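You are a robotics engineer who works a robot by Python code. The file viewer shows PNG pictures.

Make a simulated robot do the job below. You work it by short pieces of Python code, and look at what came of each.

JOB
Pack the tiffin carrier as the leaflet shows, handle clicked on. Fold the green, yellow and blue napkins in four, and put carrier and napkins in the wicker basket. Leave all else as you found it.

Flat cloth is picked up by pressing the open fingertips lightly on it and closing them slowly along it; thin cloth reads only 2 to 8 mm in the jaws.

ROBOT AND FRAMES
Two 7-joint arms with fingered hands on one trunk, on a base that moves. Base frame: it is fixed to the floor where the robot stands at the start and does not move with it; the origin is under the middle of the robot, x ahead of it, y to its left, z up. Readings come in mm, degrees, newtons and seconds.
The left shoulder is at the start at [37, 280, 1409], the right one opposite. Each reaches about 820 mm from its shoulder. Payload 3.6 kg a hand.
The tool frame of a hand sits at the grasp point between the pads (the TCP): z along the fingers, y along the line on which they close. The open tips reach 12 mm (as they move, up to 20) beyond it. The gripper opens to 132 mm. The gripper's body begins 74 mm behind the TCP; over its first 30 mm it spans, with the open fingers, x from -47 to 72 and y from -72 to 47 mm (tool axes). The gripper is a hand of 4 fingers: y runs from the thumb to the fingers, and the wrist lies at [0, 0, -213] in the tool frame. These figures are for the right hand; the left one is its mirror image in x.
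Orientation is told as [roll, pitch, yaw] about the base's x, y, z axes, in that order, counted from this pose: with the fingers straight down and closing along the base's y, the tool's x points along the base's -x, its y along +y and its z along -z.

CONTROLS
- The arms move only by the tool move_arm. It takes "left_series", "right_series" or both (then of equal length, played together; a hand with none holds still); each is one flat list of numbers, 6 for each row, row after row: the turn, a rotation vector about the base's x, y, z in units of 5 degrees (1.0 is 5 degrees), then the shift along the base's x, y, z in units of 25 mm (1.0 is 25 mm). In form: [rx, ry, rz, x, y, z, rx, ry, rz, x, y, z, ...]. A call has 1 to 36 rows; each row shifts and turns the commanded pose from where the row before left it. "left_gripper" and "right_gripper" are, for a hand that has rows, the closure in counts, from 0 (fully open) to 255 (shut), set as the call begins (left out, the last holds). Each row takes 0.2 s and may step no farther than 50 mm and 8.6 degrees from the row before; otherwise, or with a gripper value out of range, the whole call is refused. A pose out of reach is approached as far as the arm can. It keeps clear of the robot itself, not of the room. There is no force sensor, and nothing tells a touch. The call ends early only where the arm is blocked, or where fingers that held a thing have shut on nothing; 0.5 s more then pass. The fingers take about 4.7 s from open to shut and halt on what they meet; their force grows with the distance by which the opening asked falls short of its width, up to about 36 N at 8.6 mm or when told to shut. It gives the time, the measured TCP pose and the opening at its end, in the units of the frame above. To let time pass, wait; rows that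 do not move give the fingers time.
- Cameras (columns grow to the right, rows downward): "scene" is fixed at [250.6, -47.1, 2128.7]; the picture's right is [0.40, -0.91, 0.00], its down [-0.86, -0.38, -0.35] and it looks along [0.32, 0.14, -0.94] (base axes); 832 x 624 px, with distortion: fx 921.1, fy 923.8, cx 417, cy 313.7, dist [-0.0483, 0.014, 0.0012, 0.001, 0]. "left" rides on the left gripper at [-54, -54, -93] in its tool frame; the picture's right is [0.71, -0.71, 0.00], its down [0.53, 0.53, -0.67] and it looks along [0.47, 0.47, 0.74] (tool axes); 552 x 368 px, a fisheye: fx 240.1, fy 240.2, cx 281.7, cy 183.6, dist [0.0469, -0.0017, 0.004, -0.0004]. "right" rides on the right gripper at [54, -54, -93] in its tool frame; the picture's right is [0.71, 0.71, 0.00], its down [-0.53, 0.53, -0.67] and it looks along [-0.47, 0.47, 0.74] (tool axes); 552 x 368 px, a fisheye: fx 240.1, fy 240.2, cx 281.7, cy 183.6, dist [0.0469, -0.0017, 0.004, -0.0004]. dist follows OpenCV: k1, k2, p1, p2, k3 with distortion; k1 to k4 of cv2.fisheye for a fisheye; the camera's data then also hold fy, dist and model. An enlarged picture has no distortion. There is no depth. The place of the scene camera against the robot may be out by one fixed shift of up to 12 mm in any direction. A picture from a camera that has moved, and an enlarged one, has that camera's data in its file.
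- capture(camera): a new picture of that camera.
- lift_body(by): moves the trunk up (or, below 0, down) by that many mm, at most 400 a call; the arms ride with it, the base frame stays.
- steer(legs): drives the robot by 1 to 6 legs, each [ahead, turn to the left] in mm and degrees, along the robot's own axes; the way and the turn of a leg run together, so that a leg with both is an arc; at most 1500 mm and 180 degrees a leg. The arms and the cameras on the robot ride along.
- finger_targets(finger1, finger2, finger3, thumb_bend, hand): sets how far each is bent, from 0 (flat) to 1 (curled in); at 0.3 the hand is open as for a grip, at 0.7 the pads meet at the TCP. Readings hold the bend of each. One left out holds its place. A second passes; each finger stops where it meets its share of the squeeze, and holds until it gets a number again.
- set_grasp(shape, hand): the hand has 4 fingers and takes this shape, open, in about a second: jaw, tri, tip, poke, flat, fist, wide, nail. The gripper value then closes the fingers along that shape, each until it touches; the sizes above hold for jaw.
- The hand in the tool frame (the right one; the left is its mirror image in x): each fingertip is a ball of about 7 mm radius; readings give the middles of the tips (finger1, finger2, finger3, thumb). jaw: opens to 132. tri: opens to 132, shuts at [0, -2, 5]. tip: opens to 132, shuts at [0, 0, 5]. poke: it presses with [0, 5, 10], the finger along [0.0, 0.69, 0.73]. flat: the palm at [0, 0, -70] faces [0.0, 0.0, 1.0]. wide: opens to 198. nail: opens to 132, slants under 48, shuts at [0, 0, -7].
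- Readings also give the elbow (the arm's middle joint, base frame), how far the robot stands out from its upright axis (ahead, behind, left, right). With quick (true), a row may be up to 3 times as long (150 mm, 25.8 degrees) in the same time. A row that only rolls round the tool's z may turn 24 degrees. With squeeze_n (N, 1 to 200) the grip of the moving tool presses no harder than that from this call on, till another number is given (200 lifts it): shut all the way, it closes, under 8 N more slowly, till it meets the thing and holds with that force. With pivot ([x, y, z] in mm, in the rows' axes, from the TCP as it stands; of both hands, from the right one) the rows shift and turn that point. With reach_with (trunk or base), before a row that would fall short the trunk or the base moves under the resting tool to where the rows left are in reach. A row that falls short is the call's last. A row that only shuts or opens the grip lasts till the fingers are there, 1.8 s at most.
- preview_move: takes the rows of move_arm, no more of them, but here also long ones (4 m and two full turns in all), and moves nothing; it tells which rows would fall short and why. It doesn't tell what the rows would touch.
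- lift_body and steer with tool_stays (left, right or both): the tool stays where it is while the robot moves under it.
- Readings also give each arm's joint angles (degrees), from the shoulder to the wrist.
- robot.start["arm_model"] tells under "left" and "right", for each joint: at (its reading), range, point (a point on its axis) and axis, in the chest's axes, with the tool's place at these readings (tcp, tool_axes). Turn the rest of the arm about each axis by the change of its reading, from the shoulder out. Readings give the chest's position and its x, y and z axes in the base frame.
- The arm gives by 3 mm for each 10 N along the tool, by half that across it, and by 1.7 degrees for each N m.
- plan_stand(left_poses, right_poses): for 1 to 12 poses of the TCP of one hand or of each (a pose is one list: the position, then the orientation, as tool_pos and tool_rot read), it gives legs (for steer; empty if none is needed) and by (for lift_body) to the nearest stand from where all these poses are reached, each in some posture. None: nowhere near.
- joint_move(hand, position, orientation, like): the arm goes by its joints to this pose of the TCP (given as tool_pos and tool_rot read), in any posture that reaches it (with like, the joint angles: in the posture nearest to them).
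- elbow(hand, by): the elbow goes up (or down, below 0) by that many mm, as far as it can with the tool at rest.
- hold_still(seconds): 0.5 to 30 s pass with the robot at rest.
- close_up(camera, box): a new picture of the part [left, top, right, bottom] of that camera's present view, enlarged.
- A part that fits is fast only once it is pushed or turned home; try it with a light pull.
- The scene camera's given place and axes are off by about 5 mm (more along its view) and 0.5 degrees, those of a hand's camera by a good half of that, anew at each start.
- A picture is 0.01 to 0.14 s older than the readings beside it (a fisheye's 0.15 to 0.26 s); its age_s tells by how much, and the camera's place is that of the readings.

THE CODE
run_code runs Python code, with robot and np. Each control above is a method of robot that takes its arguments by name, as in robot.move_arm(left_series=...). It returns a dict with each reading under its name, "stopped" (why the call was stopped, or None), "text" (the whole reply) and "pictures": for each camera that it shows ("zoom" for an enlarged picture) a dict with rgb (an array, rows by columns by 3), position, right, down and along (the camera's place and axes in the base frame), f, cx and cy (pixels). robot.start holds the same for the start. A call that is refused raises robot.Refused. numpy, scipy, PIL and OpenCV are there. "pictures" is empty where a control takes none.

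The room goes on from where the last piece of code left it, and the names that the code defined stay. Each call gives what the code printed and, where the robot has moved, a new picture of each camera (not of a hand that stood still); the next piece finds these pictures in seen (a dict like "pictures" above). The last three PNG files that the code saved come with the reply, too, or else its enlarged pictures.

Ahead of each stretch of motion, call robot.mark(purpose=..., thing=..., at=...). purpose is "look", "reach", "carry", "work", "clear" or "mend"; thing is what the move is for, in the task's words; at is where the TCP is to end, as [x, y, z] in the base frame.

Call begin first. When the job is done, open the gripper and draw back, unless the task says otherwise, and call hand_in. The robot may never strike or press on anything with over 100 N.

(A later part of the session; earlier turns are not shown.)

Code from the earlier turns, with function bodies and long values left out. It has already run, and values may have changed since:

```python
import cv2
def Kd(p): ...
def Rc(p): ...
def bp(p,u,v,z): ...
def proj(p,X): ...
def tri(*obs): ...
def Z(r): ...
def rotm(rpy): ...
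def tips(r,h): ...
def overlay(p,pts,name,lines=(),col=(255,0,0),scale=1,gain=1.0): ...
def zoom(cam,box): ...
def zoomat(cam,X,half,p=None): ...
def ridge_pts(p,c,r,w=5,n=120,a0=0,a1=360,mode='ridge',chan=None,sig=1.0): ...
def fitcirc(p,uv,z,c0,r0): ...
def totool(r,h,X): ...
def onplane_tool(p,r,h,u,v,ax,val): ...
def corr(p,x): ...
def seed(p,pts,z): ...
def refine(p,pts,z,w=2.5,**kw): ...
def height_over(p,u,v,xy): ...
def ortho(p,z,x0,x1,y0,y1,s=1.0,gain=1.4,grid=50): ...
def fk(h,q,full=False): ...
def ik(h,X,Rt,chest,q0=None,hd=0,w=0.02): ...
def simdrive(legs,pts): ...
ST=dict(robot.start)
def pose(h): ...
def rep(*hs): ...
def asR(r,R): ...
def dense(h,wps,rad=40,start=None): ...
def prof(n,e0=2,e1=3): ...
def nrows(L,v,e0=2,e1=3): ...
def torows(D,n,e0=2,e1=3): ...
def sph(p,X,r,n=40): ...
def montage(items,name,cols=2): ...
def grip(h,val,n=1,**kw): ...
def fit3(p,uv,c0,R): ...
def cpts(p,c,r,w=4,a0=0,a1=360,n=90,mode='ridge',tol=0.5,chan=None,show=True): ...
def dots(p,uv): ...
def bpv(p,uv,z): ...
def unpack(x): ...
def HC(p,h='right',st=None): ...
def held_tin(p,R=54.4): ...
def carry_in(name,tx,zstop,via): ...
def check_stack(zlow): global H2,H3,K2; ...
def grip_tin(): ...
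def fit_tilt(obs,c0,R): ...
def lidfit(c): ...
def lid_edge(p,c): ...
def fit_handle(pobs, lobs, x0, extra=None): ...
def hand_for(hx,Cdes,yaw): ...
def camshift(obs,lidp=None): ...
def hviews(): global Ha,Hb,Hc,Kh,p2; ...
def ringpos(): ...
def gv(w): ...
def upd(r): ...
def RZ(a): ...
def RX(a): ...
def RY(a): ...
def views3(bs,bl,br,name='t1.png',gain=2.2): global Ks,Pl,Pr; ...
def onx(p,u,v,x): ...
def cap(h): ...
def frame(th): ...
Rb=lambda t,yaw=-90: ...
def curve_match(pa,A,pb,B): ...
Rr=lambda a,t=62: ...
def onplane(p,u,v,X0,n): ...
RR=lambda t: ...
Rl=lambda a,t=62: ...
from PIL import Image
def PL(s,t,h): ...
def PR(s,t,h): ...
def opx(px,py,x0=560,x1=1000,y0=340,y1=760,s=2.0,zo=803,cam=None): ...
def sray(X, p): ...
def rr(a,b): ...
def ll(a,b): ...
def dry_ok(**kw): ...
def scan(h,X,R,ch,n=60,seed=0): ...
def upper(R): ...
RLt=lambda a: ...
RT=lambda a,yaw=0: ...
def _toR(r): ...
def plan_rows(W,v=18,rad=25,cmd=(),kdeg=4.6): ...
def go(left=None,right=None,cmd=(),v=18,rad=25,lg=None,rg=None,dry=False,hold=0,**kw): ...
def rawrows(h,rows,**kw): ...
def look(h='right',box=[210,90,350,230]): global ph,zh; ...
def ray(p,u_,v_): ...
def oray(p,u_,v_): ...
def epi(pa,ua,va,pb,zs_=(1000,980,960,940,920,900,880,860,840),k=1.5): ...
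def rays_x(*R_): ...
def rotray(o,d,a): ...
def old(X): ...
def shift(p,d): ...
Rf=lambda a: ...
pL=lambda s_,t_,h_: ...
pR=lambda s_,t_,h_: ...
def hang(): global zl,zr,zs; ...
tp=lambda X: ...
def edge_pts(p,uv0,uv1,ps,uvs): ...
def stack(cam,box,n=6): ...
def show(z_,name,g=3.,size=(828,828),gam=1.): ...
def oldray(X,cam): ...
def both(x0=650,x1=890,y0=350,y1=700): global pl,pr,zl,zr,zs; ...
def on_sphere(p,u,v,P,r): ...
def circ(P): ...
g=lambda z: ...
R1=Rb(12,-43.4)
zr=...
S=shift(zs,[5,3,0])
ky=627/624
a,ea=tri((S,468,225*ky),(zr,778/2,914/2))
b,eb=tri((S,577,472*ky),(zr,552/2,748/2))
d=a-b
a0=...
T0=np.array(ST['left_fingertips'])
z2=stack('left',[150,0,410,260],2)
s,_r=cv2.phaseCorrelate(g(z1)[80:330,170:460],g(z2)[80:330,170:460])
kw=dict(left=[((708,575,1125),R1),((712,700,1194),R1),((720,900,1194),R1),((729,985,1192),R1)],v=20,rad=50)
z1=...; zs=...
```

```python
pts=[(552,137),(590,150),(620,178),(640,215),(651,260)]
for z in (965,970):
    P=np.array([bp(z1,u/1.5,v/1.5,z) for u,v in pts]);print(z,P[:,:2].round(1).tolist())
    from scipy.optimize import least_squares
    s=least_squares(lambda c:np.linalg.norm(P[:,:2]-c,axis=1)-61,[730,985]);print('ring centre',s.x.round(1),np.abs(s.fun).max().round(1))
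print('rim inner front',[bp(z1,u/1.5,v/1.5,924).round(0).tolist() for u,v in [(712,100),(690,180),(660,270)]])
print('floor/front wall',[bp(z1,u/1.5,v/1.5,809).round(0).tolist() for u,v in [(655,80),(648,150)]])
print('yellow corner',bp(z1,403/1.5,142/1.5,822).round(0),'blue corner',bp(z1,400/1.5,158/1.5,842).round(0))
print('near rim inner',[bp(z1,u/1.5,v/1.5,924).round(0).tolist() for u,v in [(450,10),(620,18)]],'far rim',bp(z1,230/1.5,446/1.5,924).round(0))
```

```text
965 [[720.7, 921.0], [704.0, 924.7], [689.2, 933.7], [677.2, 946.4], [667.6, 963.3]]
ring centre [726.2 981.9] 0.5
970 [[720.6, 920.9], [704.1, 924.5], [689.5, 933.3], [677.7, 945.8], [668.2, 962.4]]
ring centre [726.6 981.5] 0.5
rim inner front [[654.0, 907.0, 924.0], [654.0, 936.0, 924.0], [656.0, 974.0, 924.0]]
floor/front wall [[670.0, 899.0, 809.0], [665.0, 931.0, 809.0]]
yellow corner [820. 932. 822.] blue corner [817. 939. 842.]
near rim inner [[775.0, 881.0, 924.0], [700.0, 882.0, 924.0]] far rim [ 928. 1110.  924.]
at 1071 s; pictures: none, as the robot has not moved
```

```python
kw=dict(left=[((736,985,1160),R1),((743,985,1100),R1),((743,985,1064),R1)],v=14,rad=20)
if dry_ok(**kw):
    r=go(**kw);rep('left');print(r['stopped'])
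    z1=stack('left',[150,0,410,260],2);show(z1,'lz1.png',2.0)
    if not r['stopped'] and abs(ST['left_tool_pos'][2]-1064)<2.5:
        r=go(left=[((743,985,1047),R1)],v=4,cmd=('left',));rep('left');print(r['stopped'],tips(ST,'left').round(1))
        z2=stack('left',[150,0,410,260],2);show(z2,'lz.png',2.0)
        zs=zoom('scene',[0,0,160,120]);show(zs,'sz.png',1.8,size=(832,624))
```

```text
every row is in reach
left fingertips at the last pose, as now bent (base frame): [[748.0, 981.0, 1059.0], [747.0, 988.0, 1061.0], [740.0, 988.0, 1060.0], [740.0, 981.0, 1059.0]] 12

left [742.7, 984.8, 1064.3] [8.2, -9.0, -44.1] w 0.0 jaw q [108.1, 98.7, -89.8, 104.3, -73.6, 85.7, -106.2] elb [431.0, 1092.0, 1230.0]
t 1073.5 base [304.6, 533.3, -0.1] chest [315.3, 533.8, 1096.9]
None
left [741.8, 983.5, 1052.3] [8.3, -9.2, -44.2] w 0.0 jaw q [106.4, 99.1, -90.1, 105.7, -74.3, 83.5, -105.9] elb [429.0, 1093.1, 1227.0]
t 1076.0 base [304.6, 533.3, -0.1] chest [314.2, 533.1, 1097.1]
None [[ 746.9  980.2 1048.2]
 [ 746.1  986.7 1049. ]
 [ 739.4  986.6 1046.8]
 [ 739.3  980.4 1046.9]]
at 1076 s; pictures: scene, left, lz1.png, lz.png, sz.png
```

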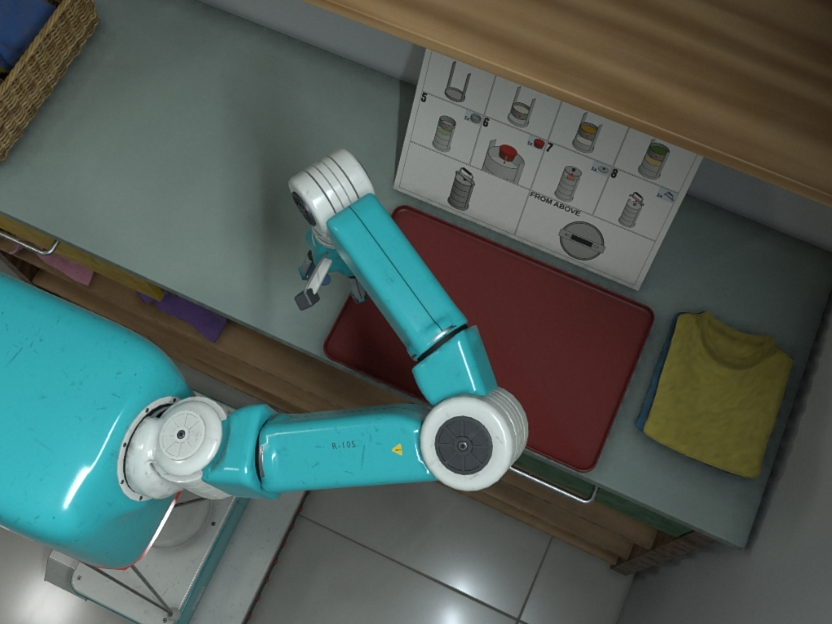

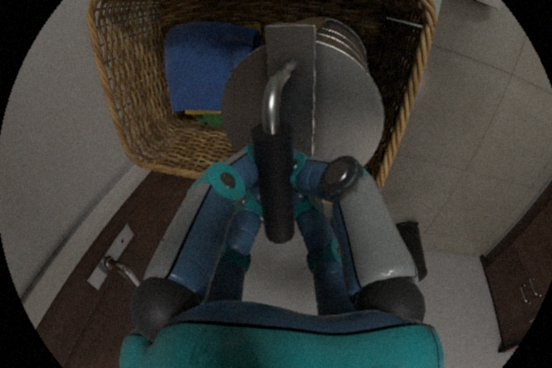

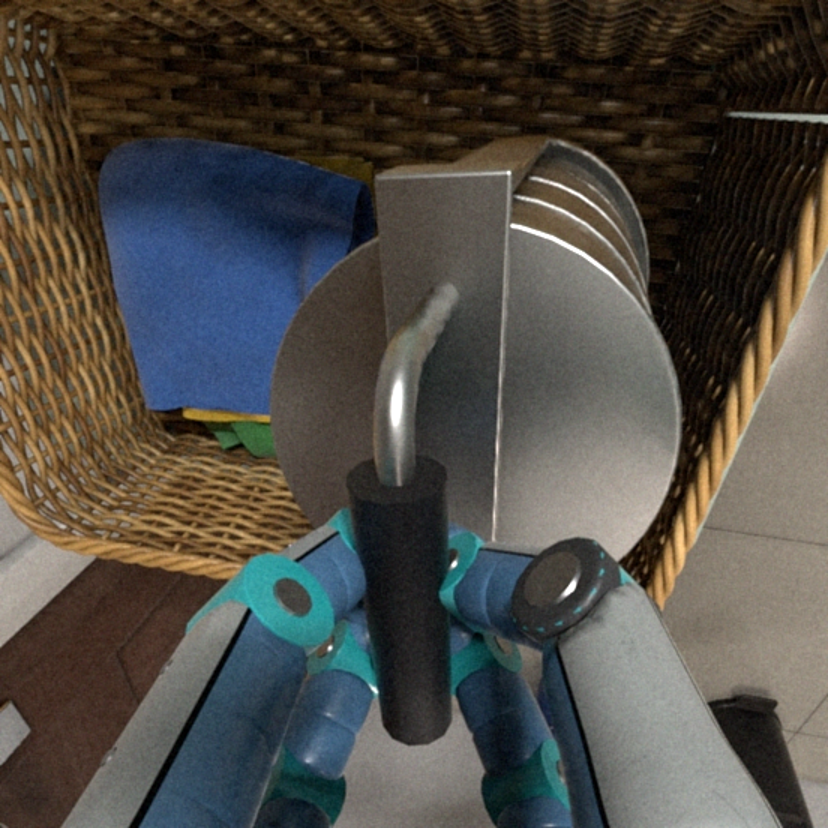

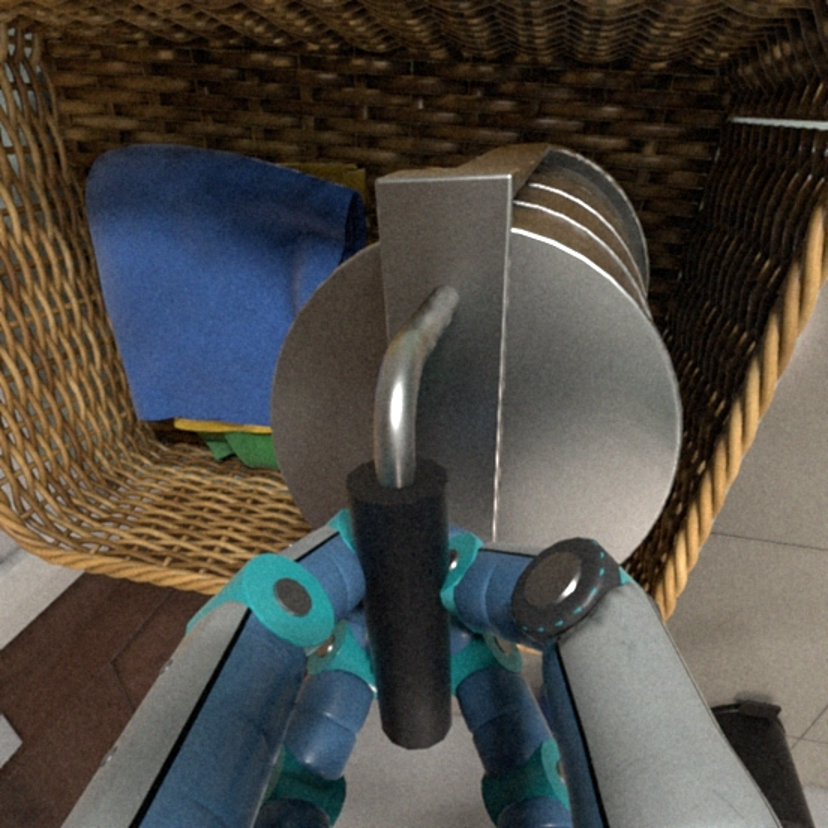

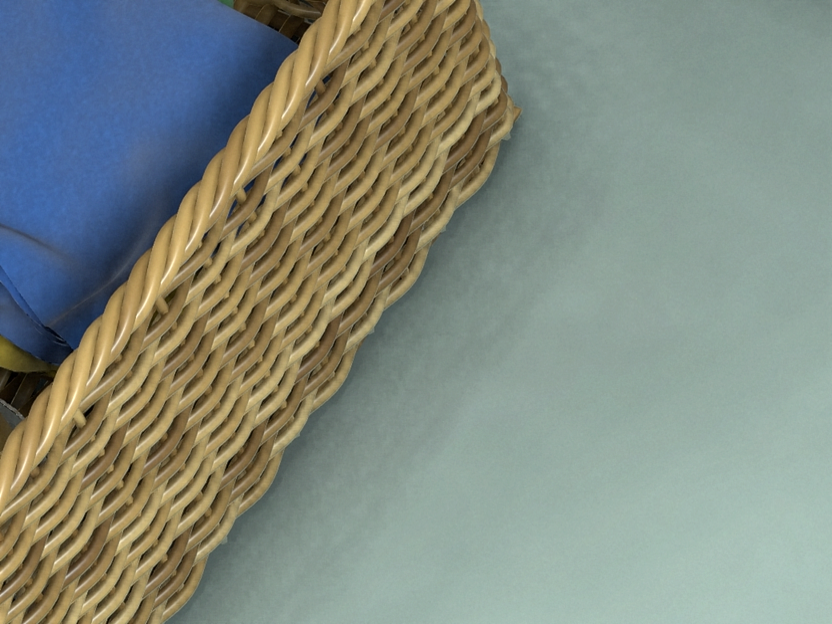

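```python
robot.mark(purpose='clear',thing='tiffin carrier',at=[736,985,1105])
grip('left',160);rep('left');T=tips(ST,'left');print(T.round(1))
z1=stack('left',[150,0,410,260],2);show(z1,'lz1.png',2.0)
```

```text
left [742.9, 984.7, 1047.4] [8.2, -9.1, -44.1] w 49.2 jaw q [105.9, 99.0, -90.4, 105.6, -74.5, 83.0, -106.0] elb [430.1, 1093.0, 1226.1]
t 1078.4 base [304.6, 533.3, -0.1] chest [314.5, 533.3, 1097.0]
[[ 767.   962.5 1046.8]
 [ 764.4 1007.3 1047.2]
 [ 722.4 1005.6 1037.2]
 [ 722.7  962.1 1037.8]]
at 1078 s; pictures: scene, left, lz1.png
```

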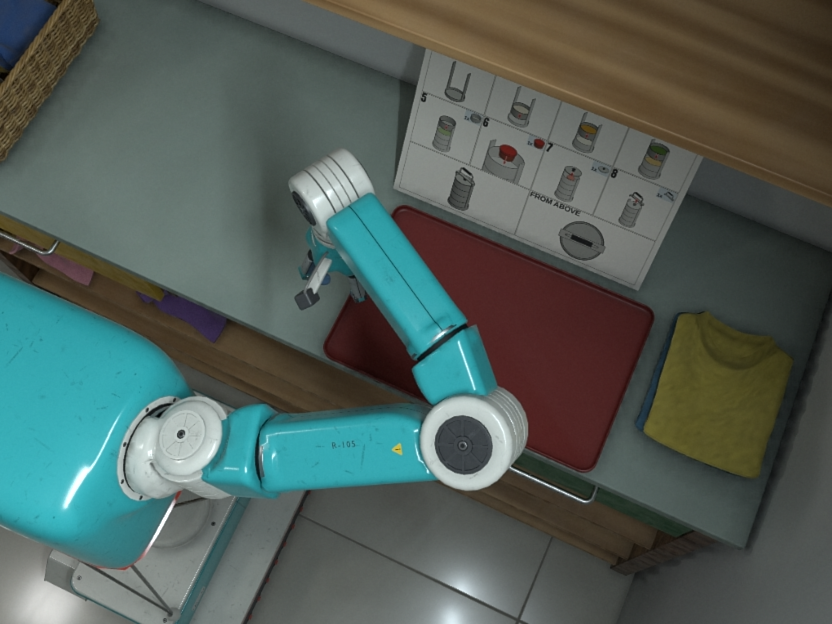

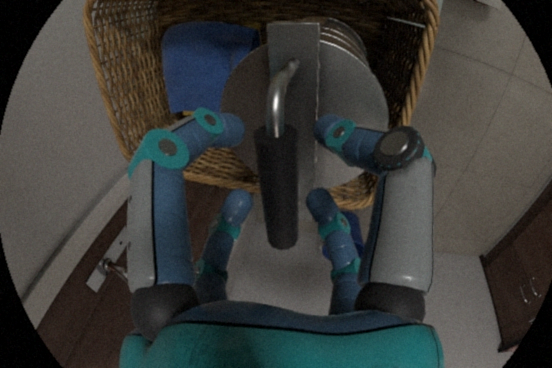

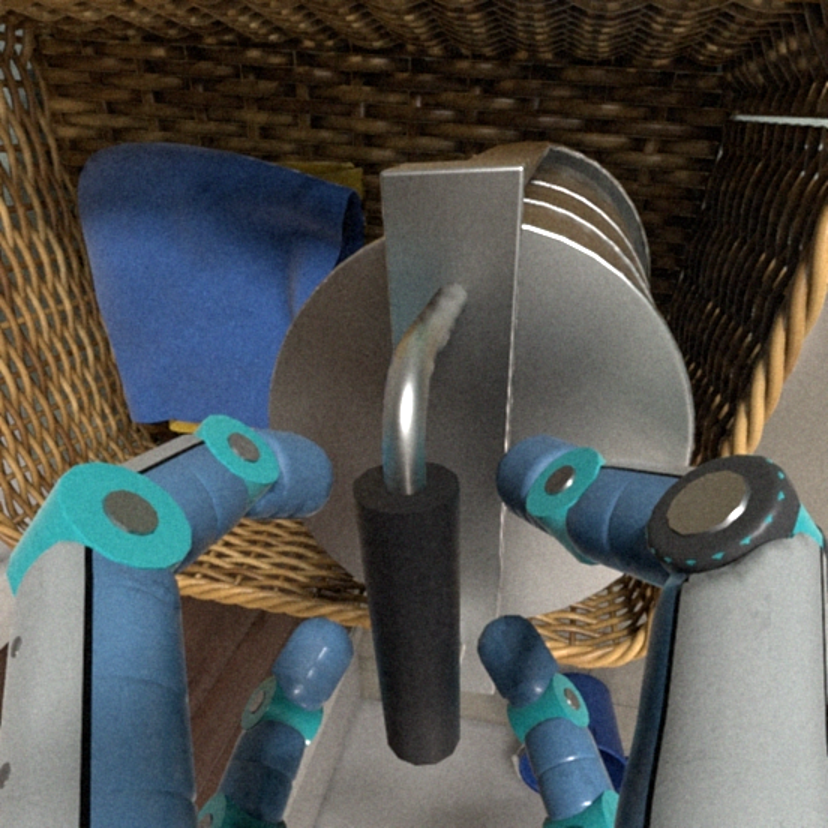

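```python
kw=dict(left=[((737,985,1098),R1),((728,930,1135),Rb(14,-43.4))],v=14,rad=15)
if dry_ok(**kw):
    robot.mark(purpose='clear',thing='tiffin carrier',at=[728,930,1135])
    r=go(**kw);rep('left');print(r['stopped'])
    pl=cap('left');Image.fromarray(np.clip(pl['rgb']*1.9,0,255).astype('uint8')).resize((1104,736)).save('h.png')
    z1=stack('left',[170,10,400,240],3);show(z1,'lz.png',2.2)
    zr=stack('right',[455,100,552,240],3);show(zr,'rz.png',2.2)
```

```text
every row is in reach
left fingertips at the last pose, as now bent (base frame): [[752.0, 908.0, 1135.0], [750.0, 953.0, 1135.0], [707.0, 952.0, 1124.0], [709.0, 908.0, 1125.0]] 11

left [727.5, 929.9, 1135.3] [10.0, -10.3, -43.8] w 49.2 jaw q [117.3, 94.7, -85.6, 106.2, -70.0, 94.2, -96.3] elb [443.1, 1077.8, 1252.9]
t 1080.8 base [304.6, 533.3, -0.1] chest [314.3, 533.2, 1097.3]
None
at 1081 s; pictures: scene, left, h.png, lz.png, rz.png
```

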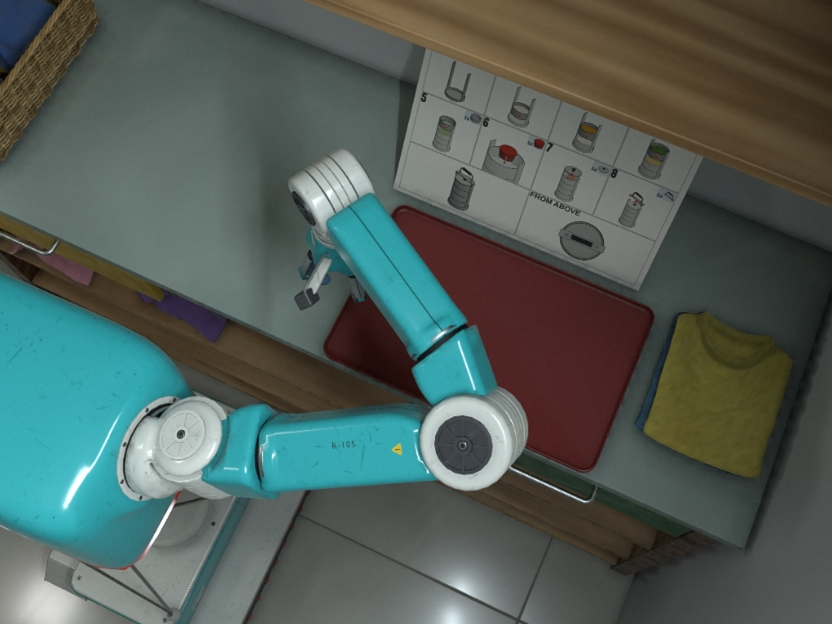

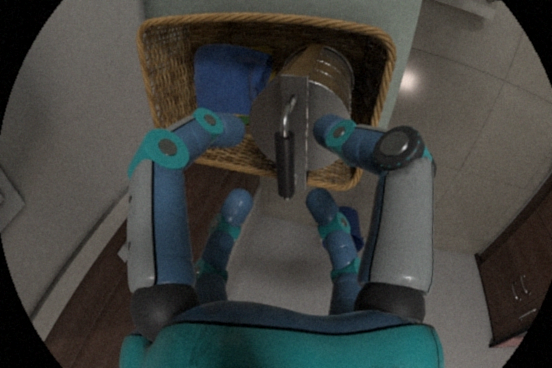

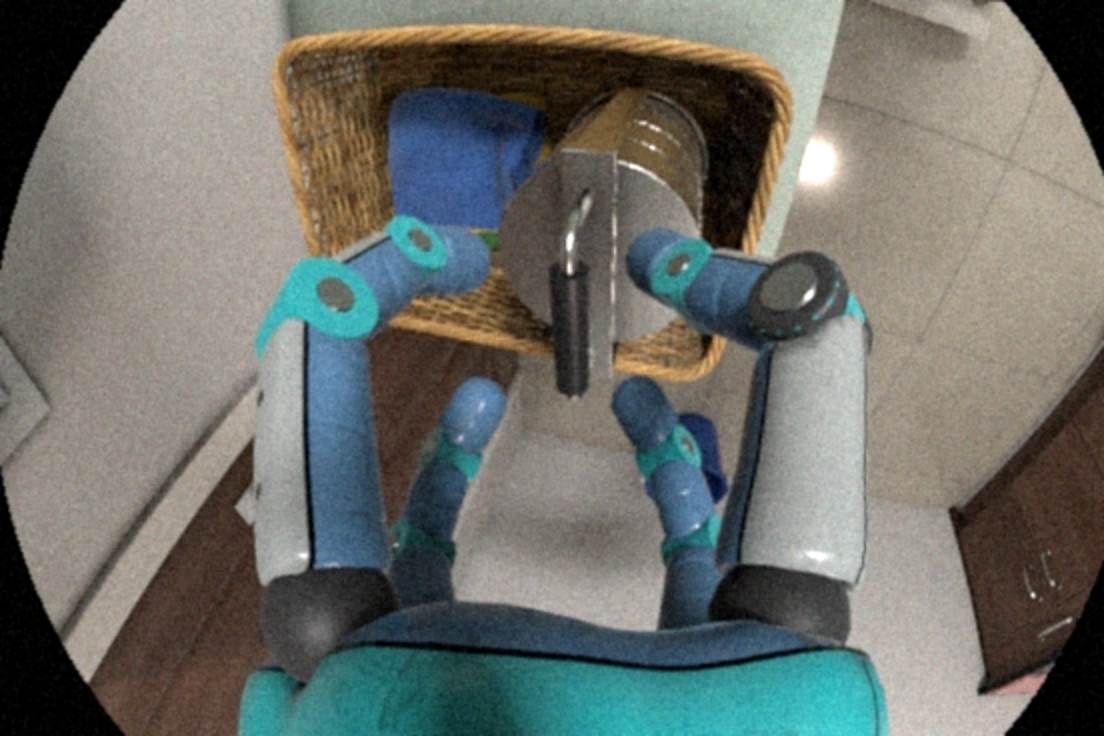

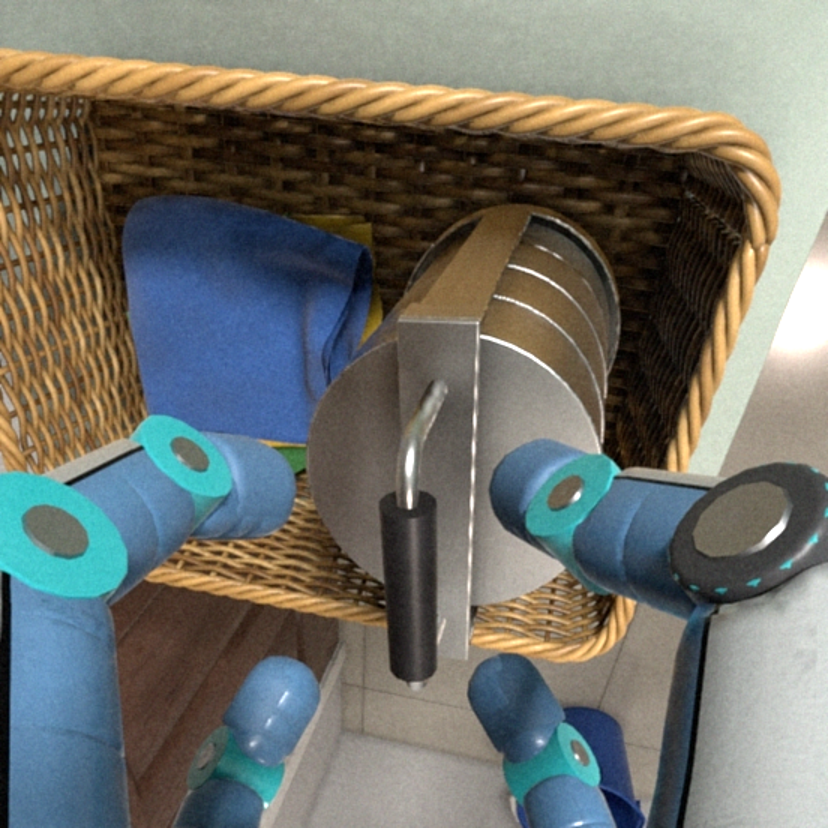

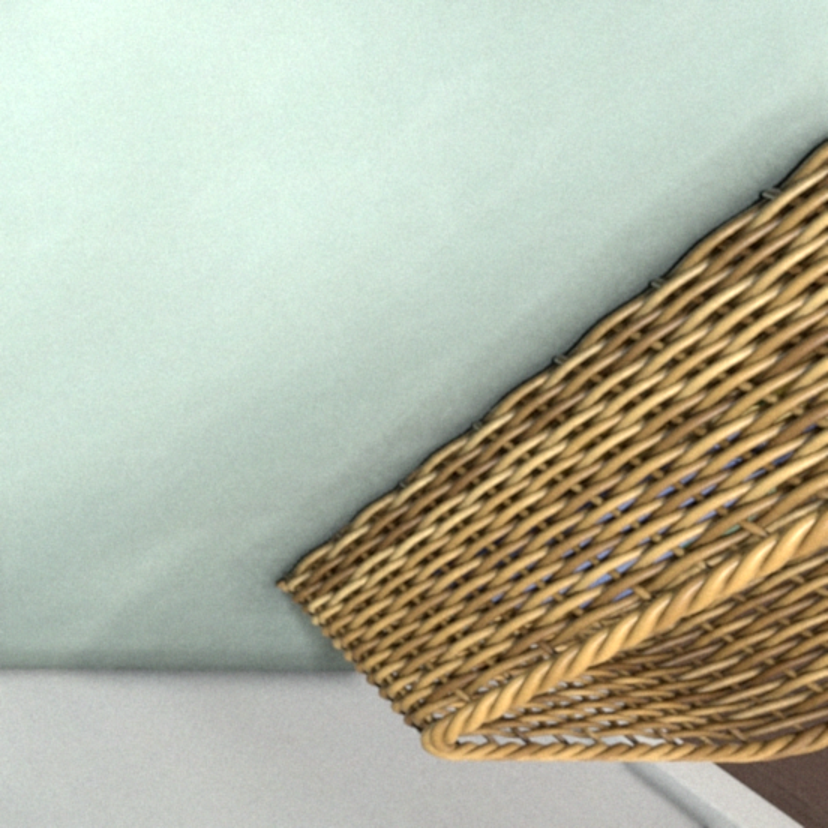

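```python
kw=dict(left=[((680,830,1135),Rb(10,-43.4)),((625,760,1120),Rb(6,-43.4))],right=[((618,215,1080),RT(0,-45)),((605,215,1090),RT(0,-45))],v=14,rad=30,lg=0,rg=0)
if dry_ok(**kw):
    robot.mark(purpose='clear',thing='tiffin carrier',at=[625,760,1120])
    r=go(**kw);print(r['stopped'])
    upd(robot.hold_still(seconds=1.5));rep()
    pl=cap('left');Image.fromarray(np.clip(pl['rgb']*1.9,0,255).astype('uint8')).resize((1104,736)).save('h.png')
    z1=stack('left',[190,110,350,270],3);show(z1,'lz.png',2.2)
    s0=robot.start['pictures']['scene']['rgb'];s1=robot.capture(camera='scene')['pictures']['scene']['rgb']
    Image.fromarray(np.clip(np.hstack([s0,s1])*1.3,0,255).astype('uint8')).save('cmp.png')
```

```text
every row is in reach
left fingertips at the last pose, as now bent (base frame): [[649.0, 739.0, 1116.0], [647.0, 783.0, 1117.0], [603.0, 782.0, 1112.0], [604.0, 738.0, 1113.0]]
right fingertips at the last pose, as now bent (base frame): [[584.0, 236.0, 1085.0], [627.0, 236.0, 1084.0], [627.0, 194.0, 1085.0], [584.0, 194.0, 1085.0]] 17

None
left [625.0, 760.9, 1120.0] [3.8, -4.2, -43.7] w 131.5 jaw q [126.6, 79.7, -83.1, 125.2, -54.0, 91.4, -61.8] elb [493.9, 1026.8, 1298.1]
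right [605.4, 215.2, 1089.8] [-0.2, 0.2, -44.9] w 132.0 jaw q [97.2, 93.8, -58.0, 128.3, 124.6, -102.2, 17.0] elb [454.0, -19.1, 1227.9]
t 1086.1 base [304.6, 533.3, -0.1] chest [314.4, 533.2, 1097.4]
at 1086 s; pictures: scene, right, left, h.png, lz.png, cmp.png
```

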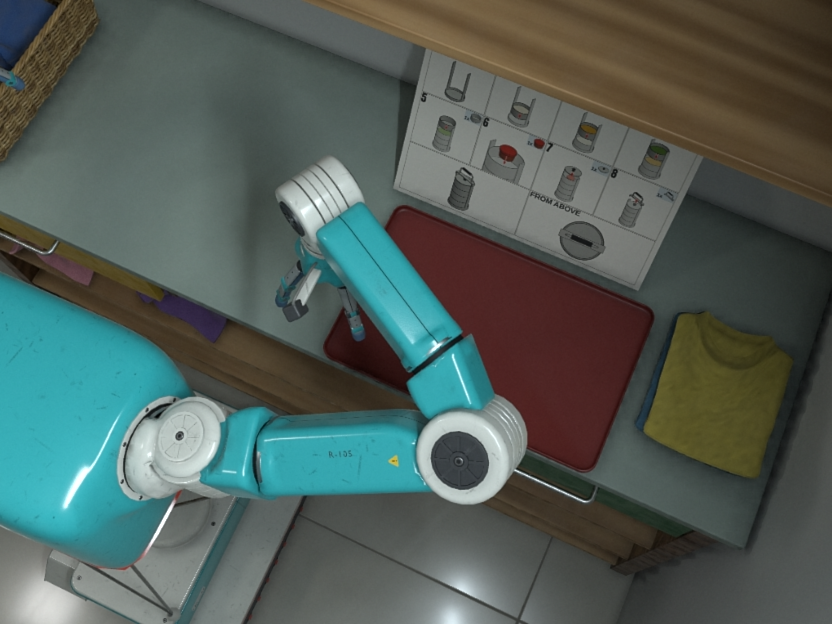

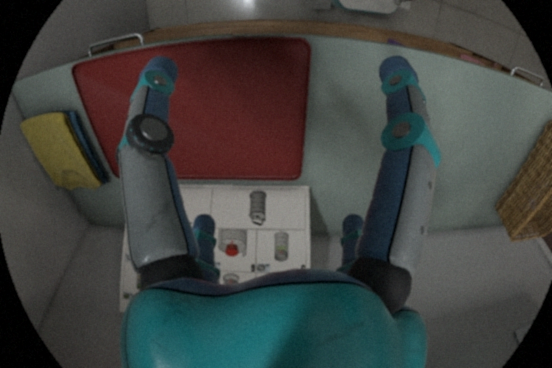

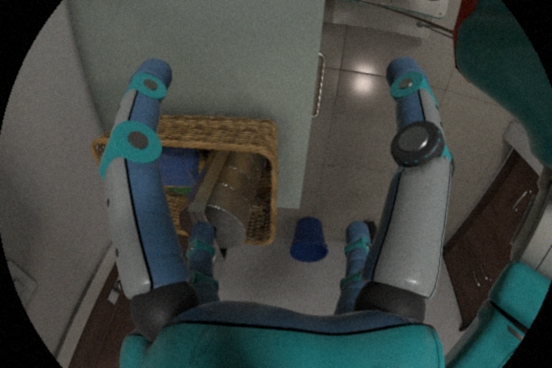

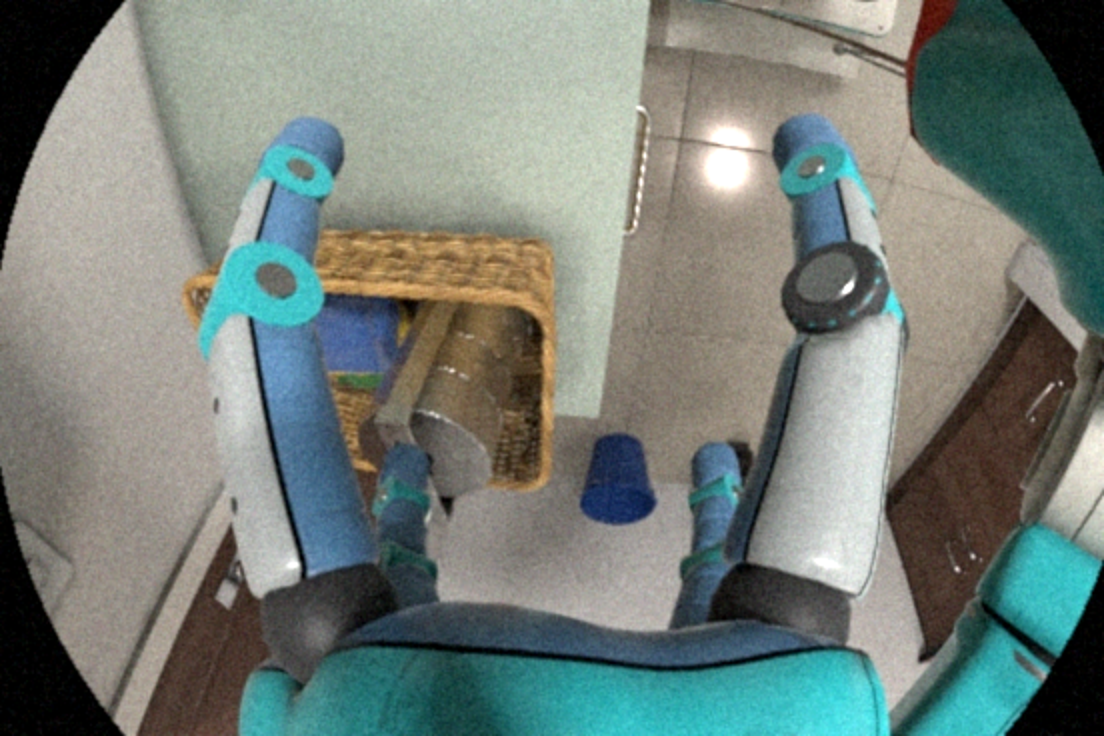

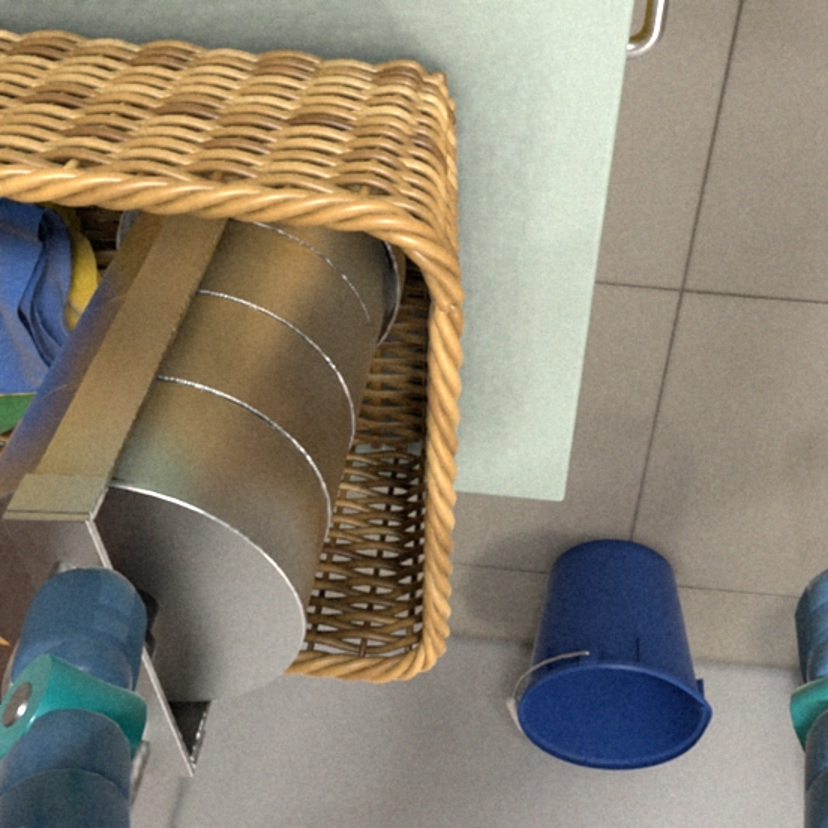

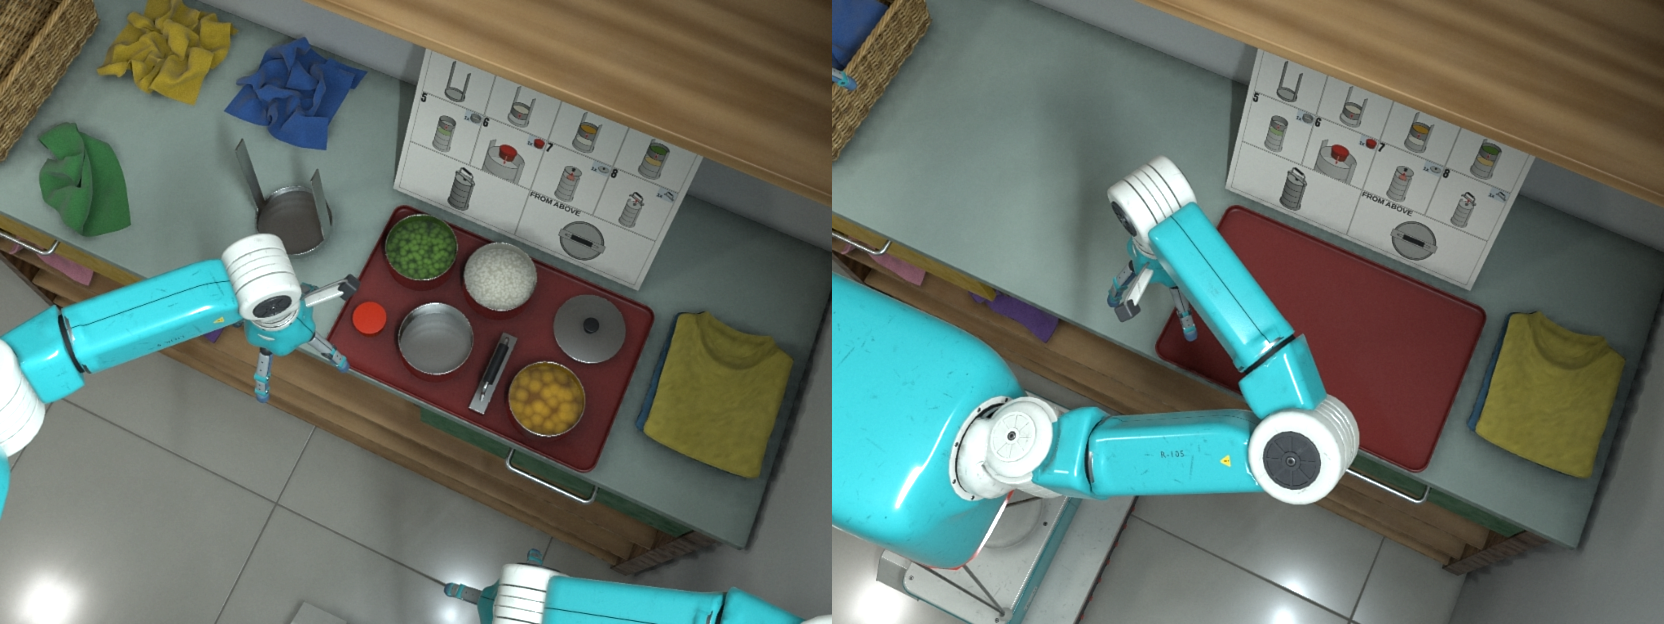

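Request:
hand_in()

```text
Handed in.
```

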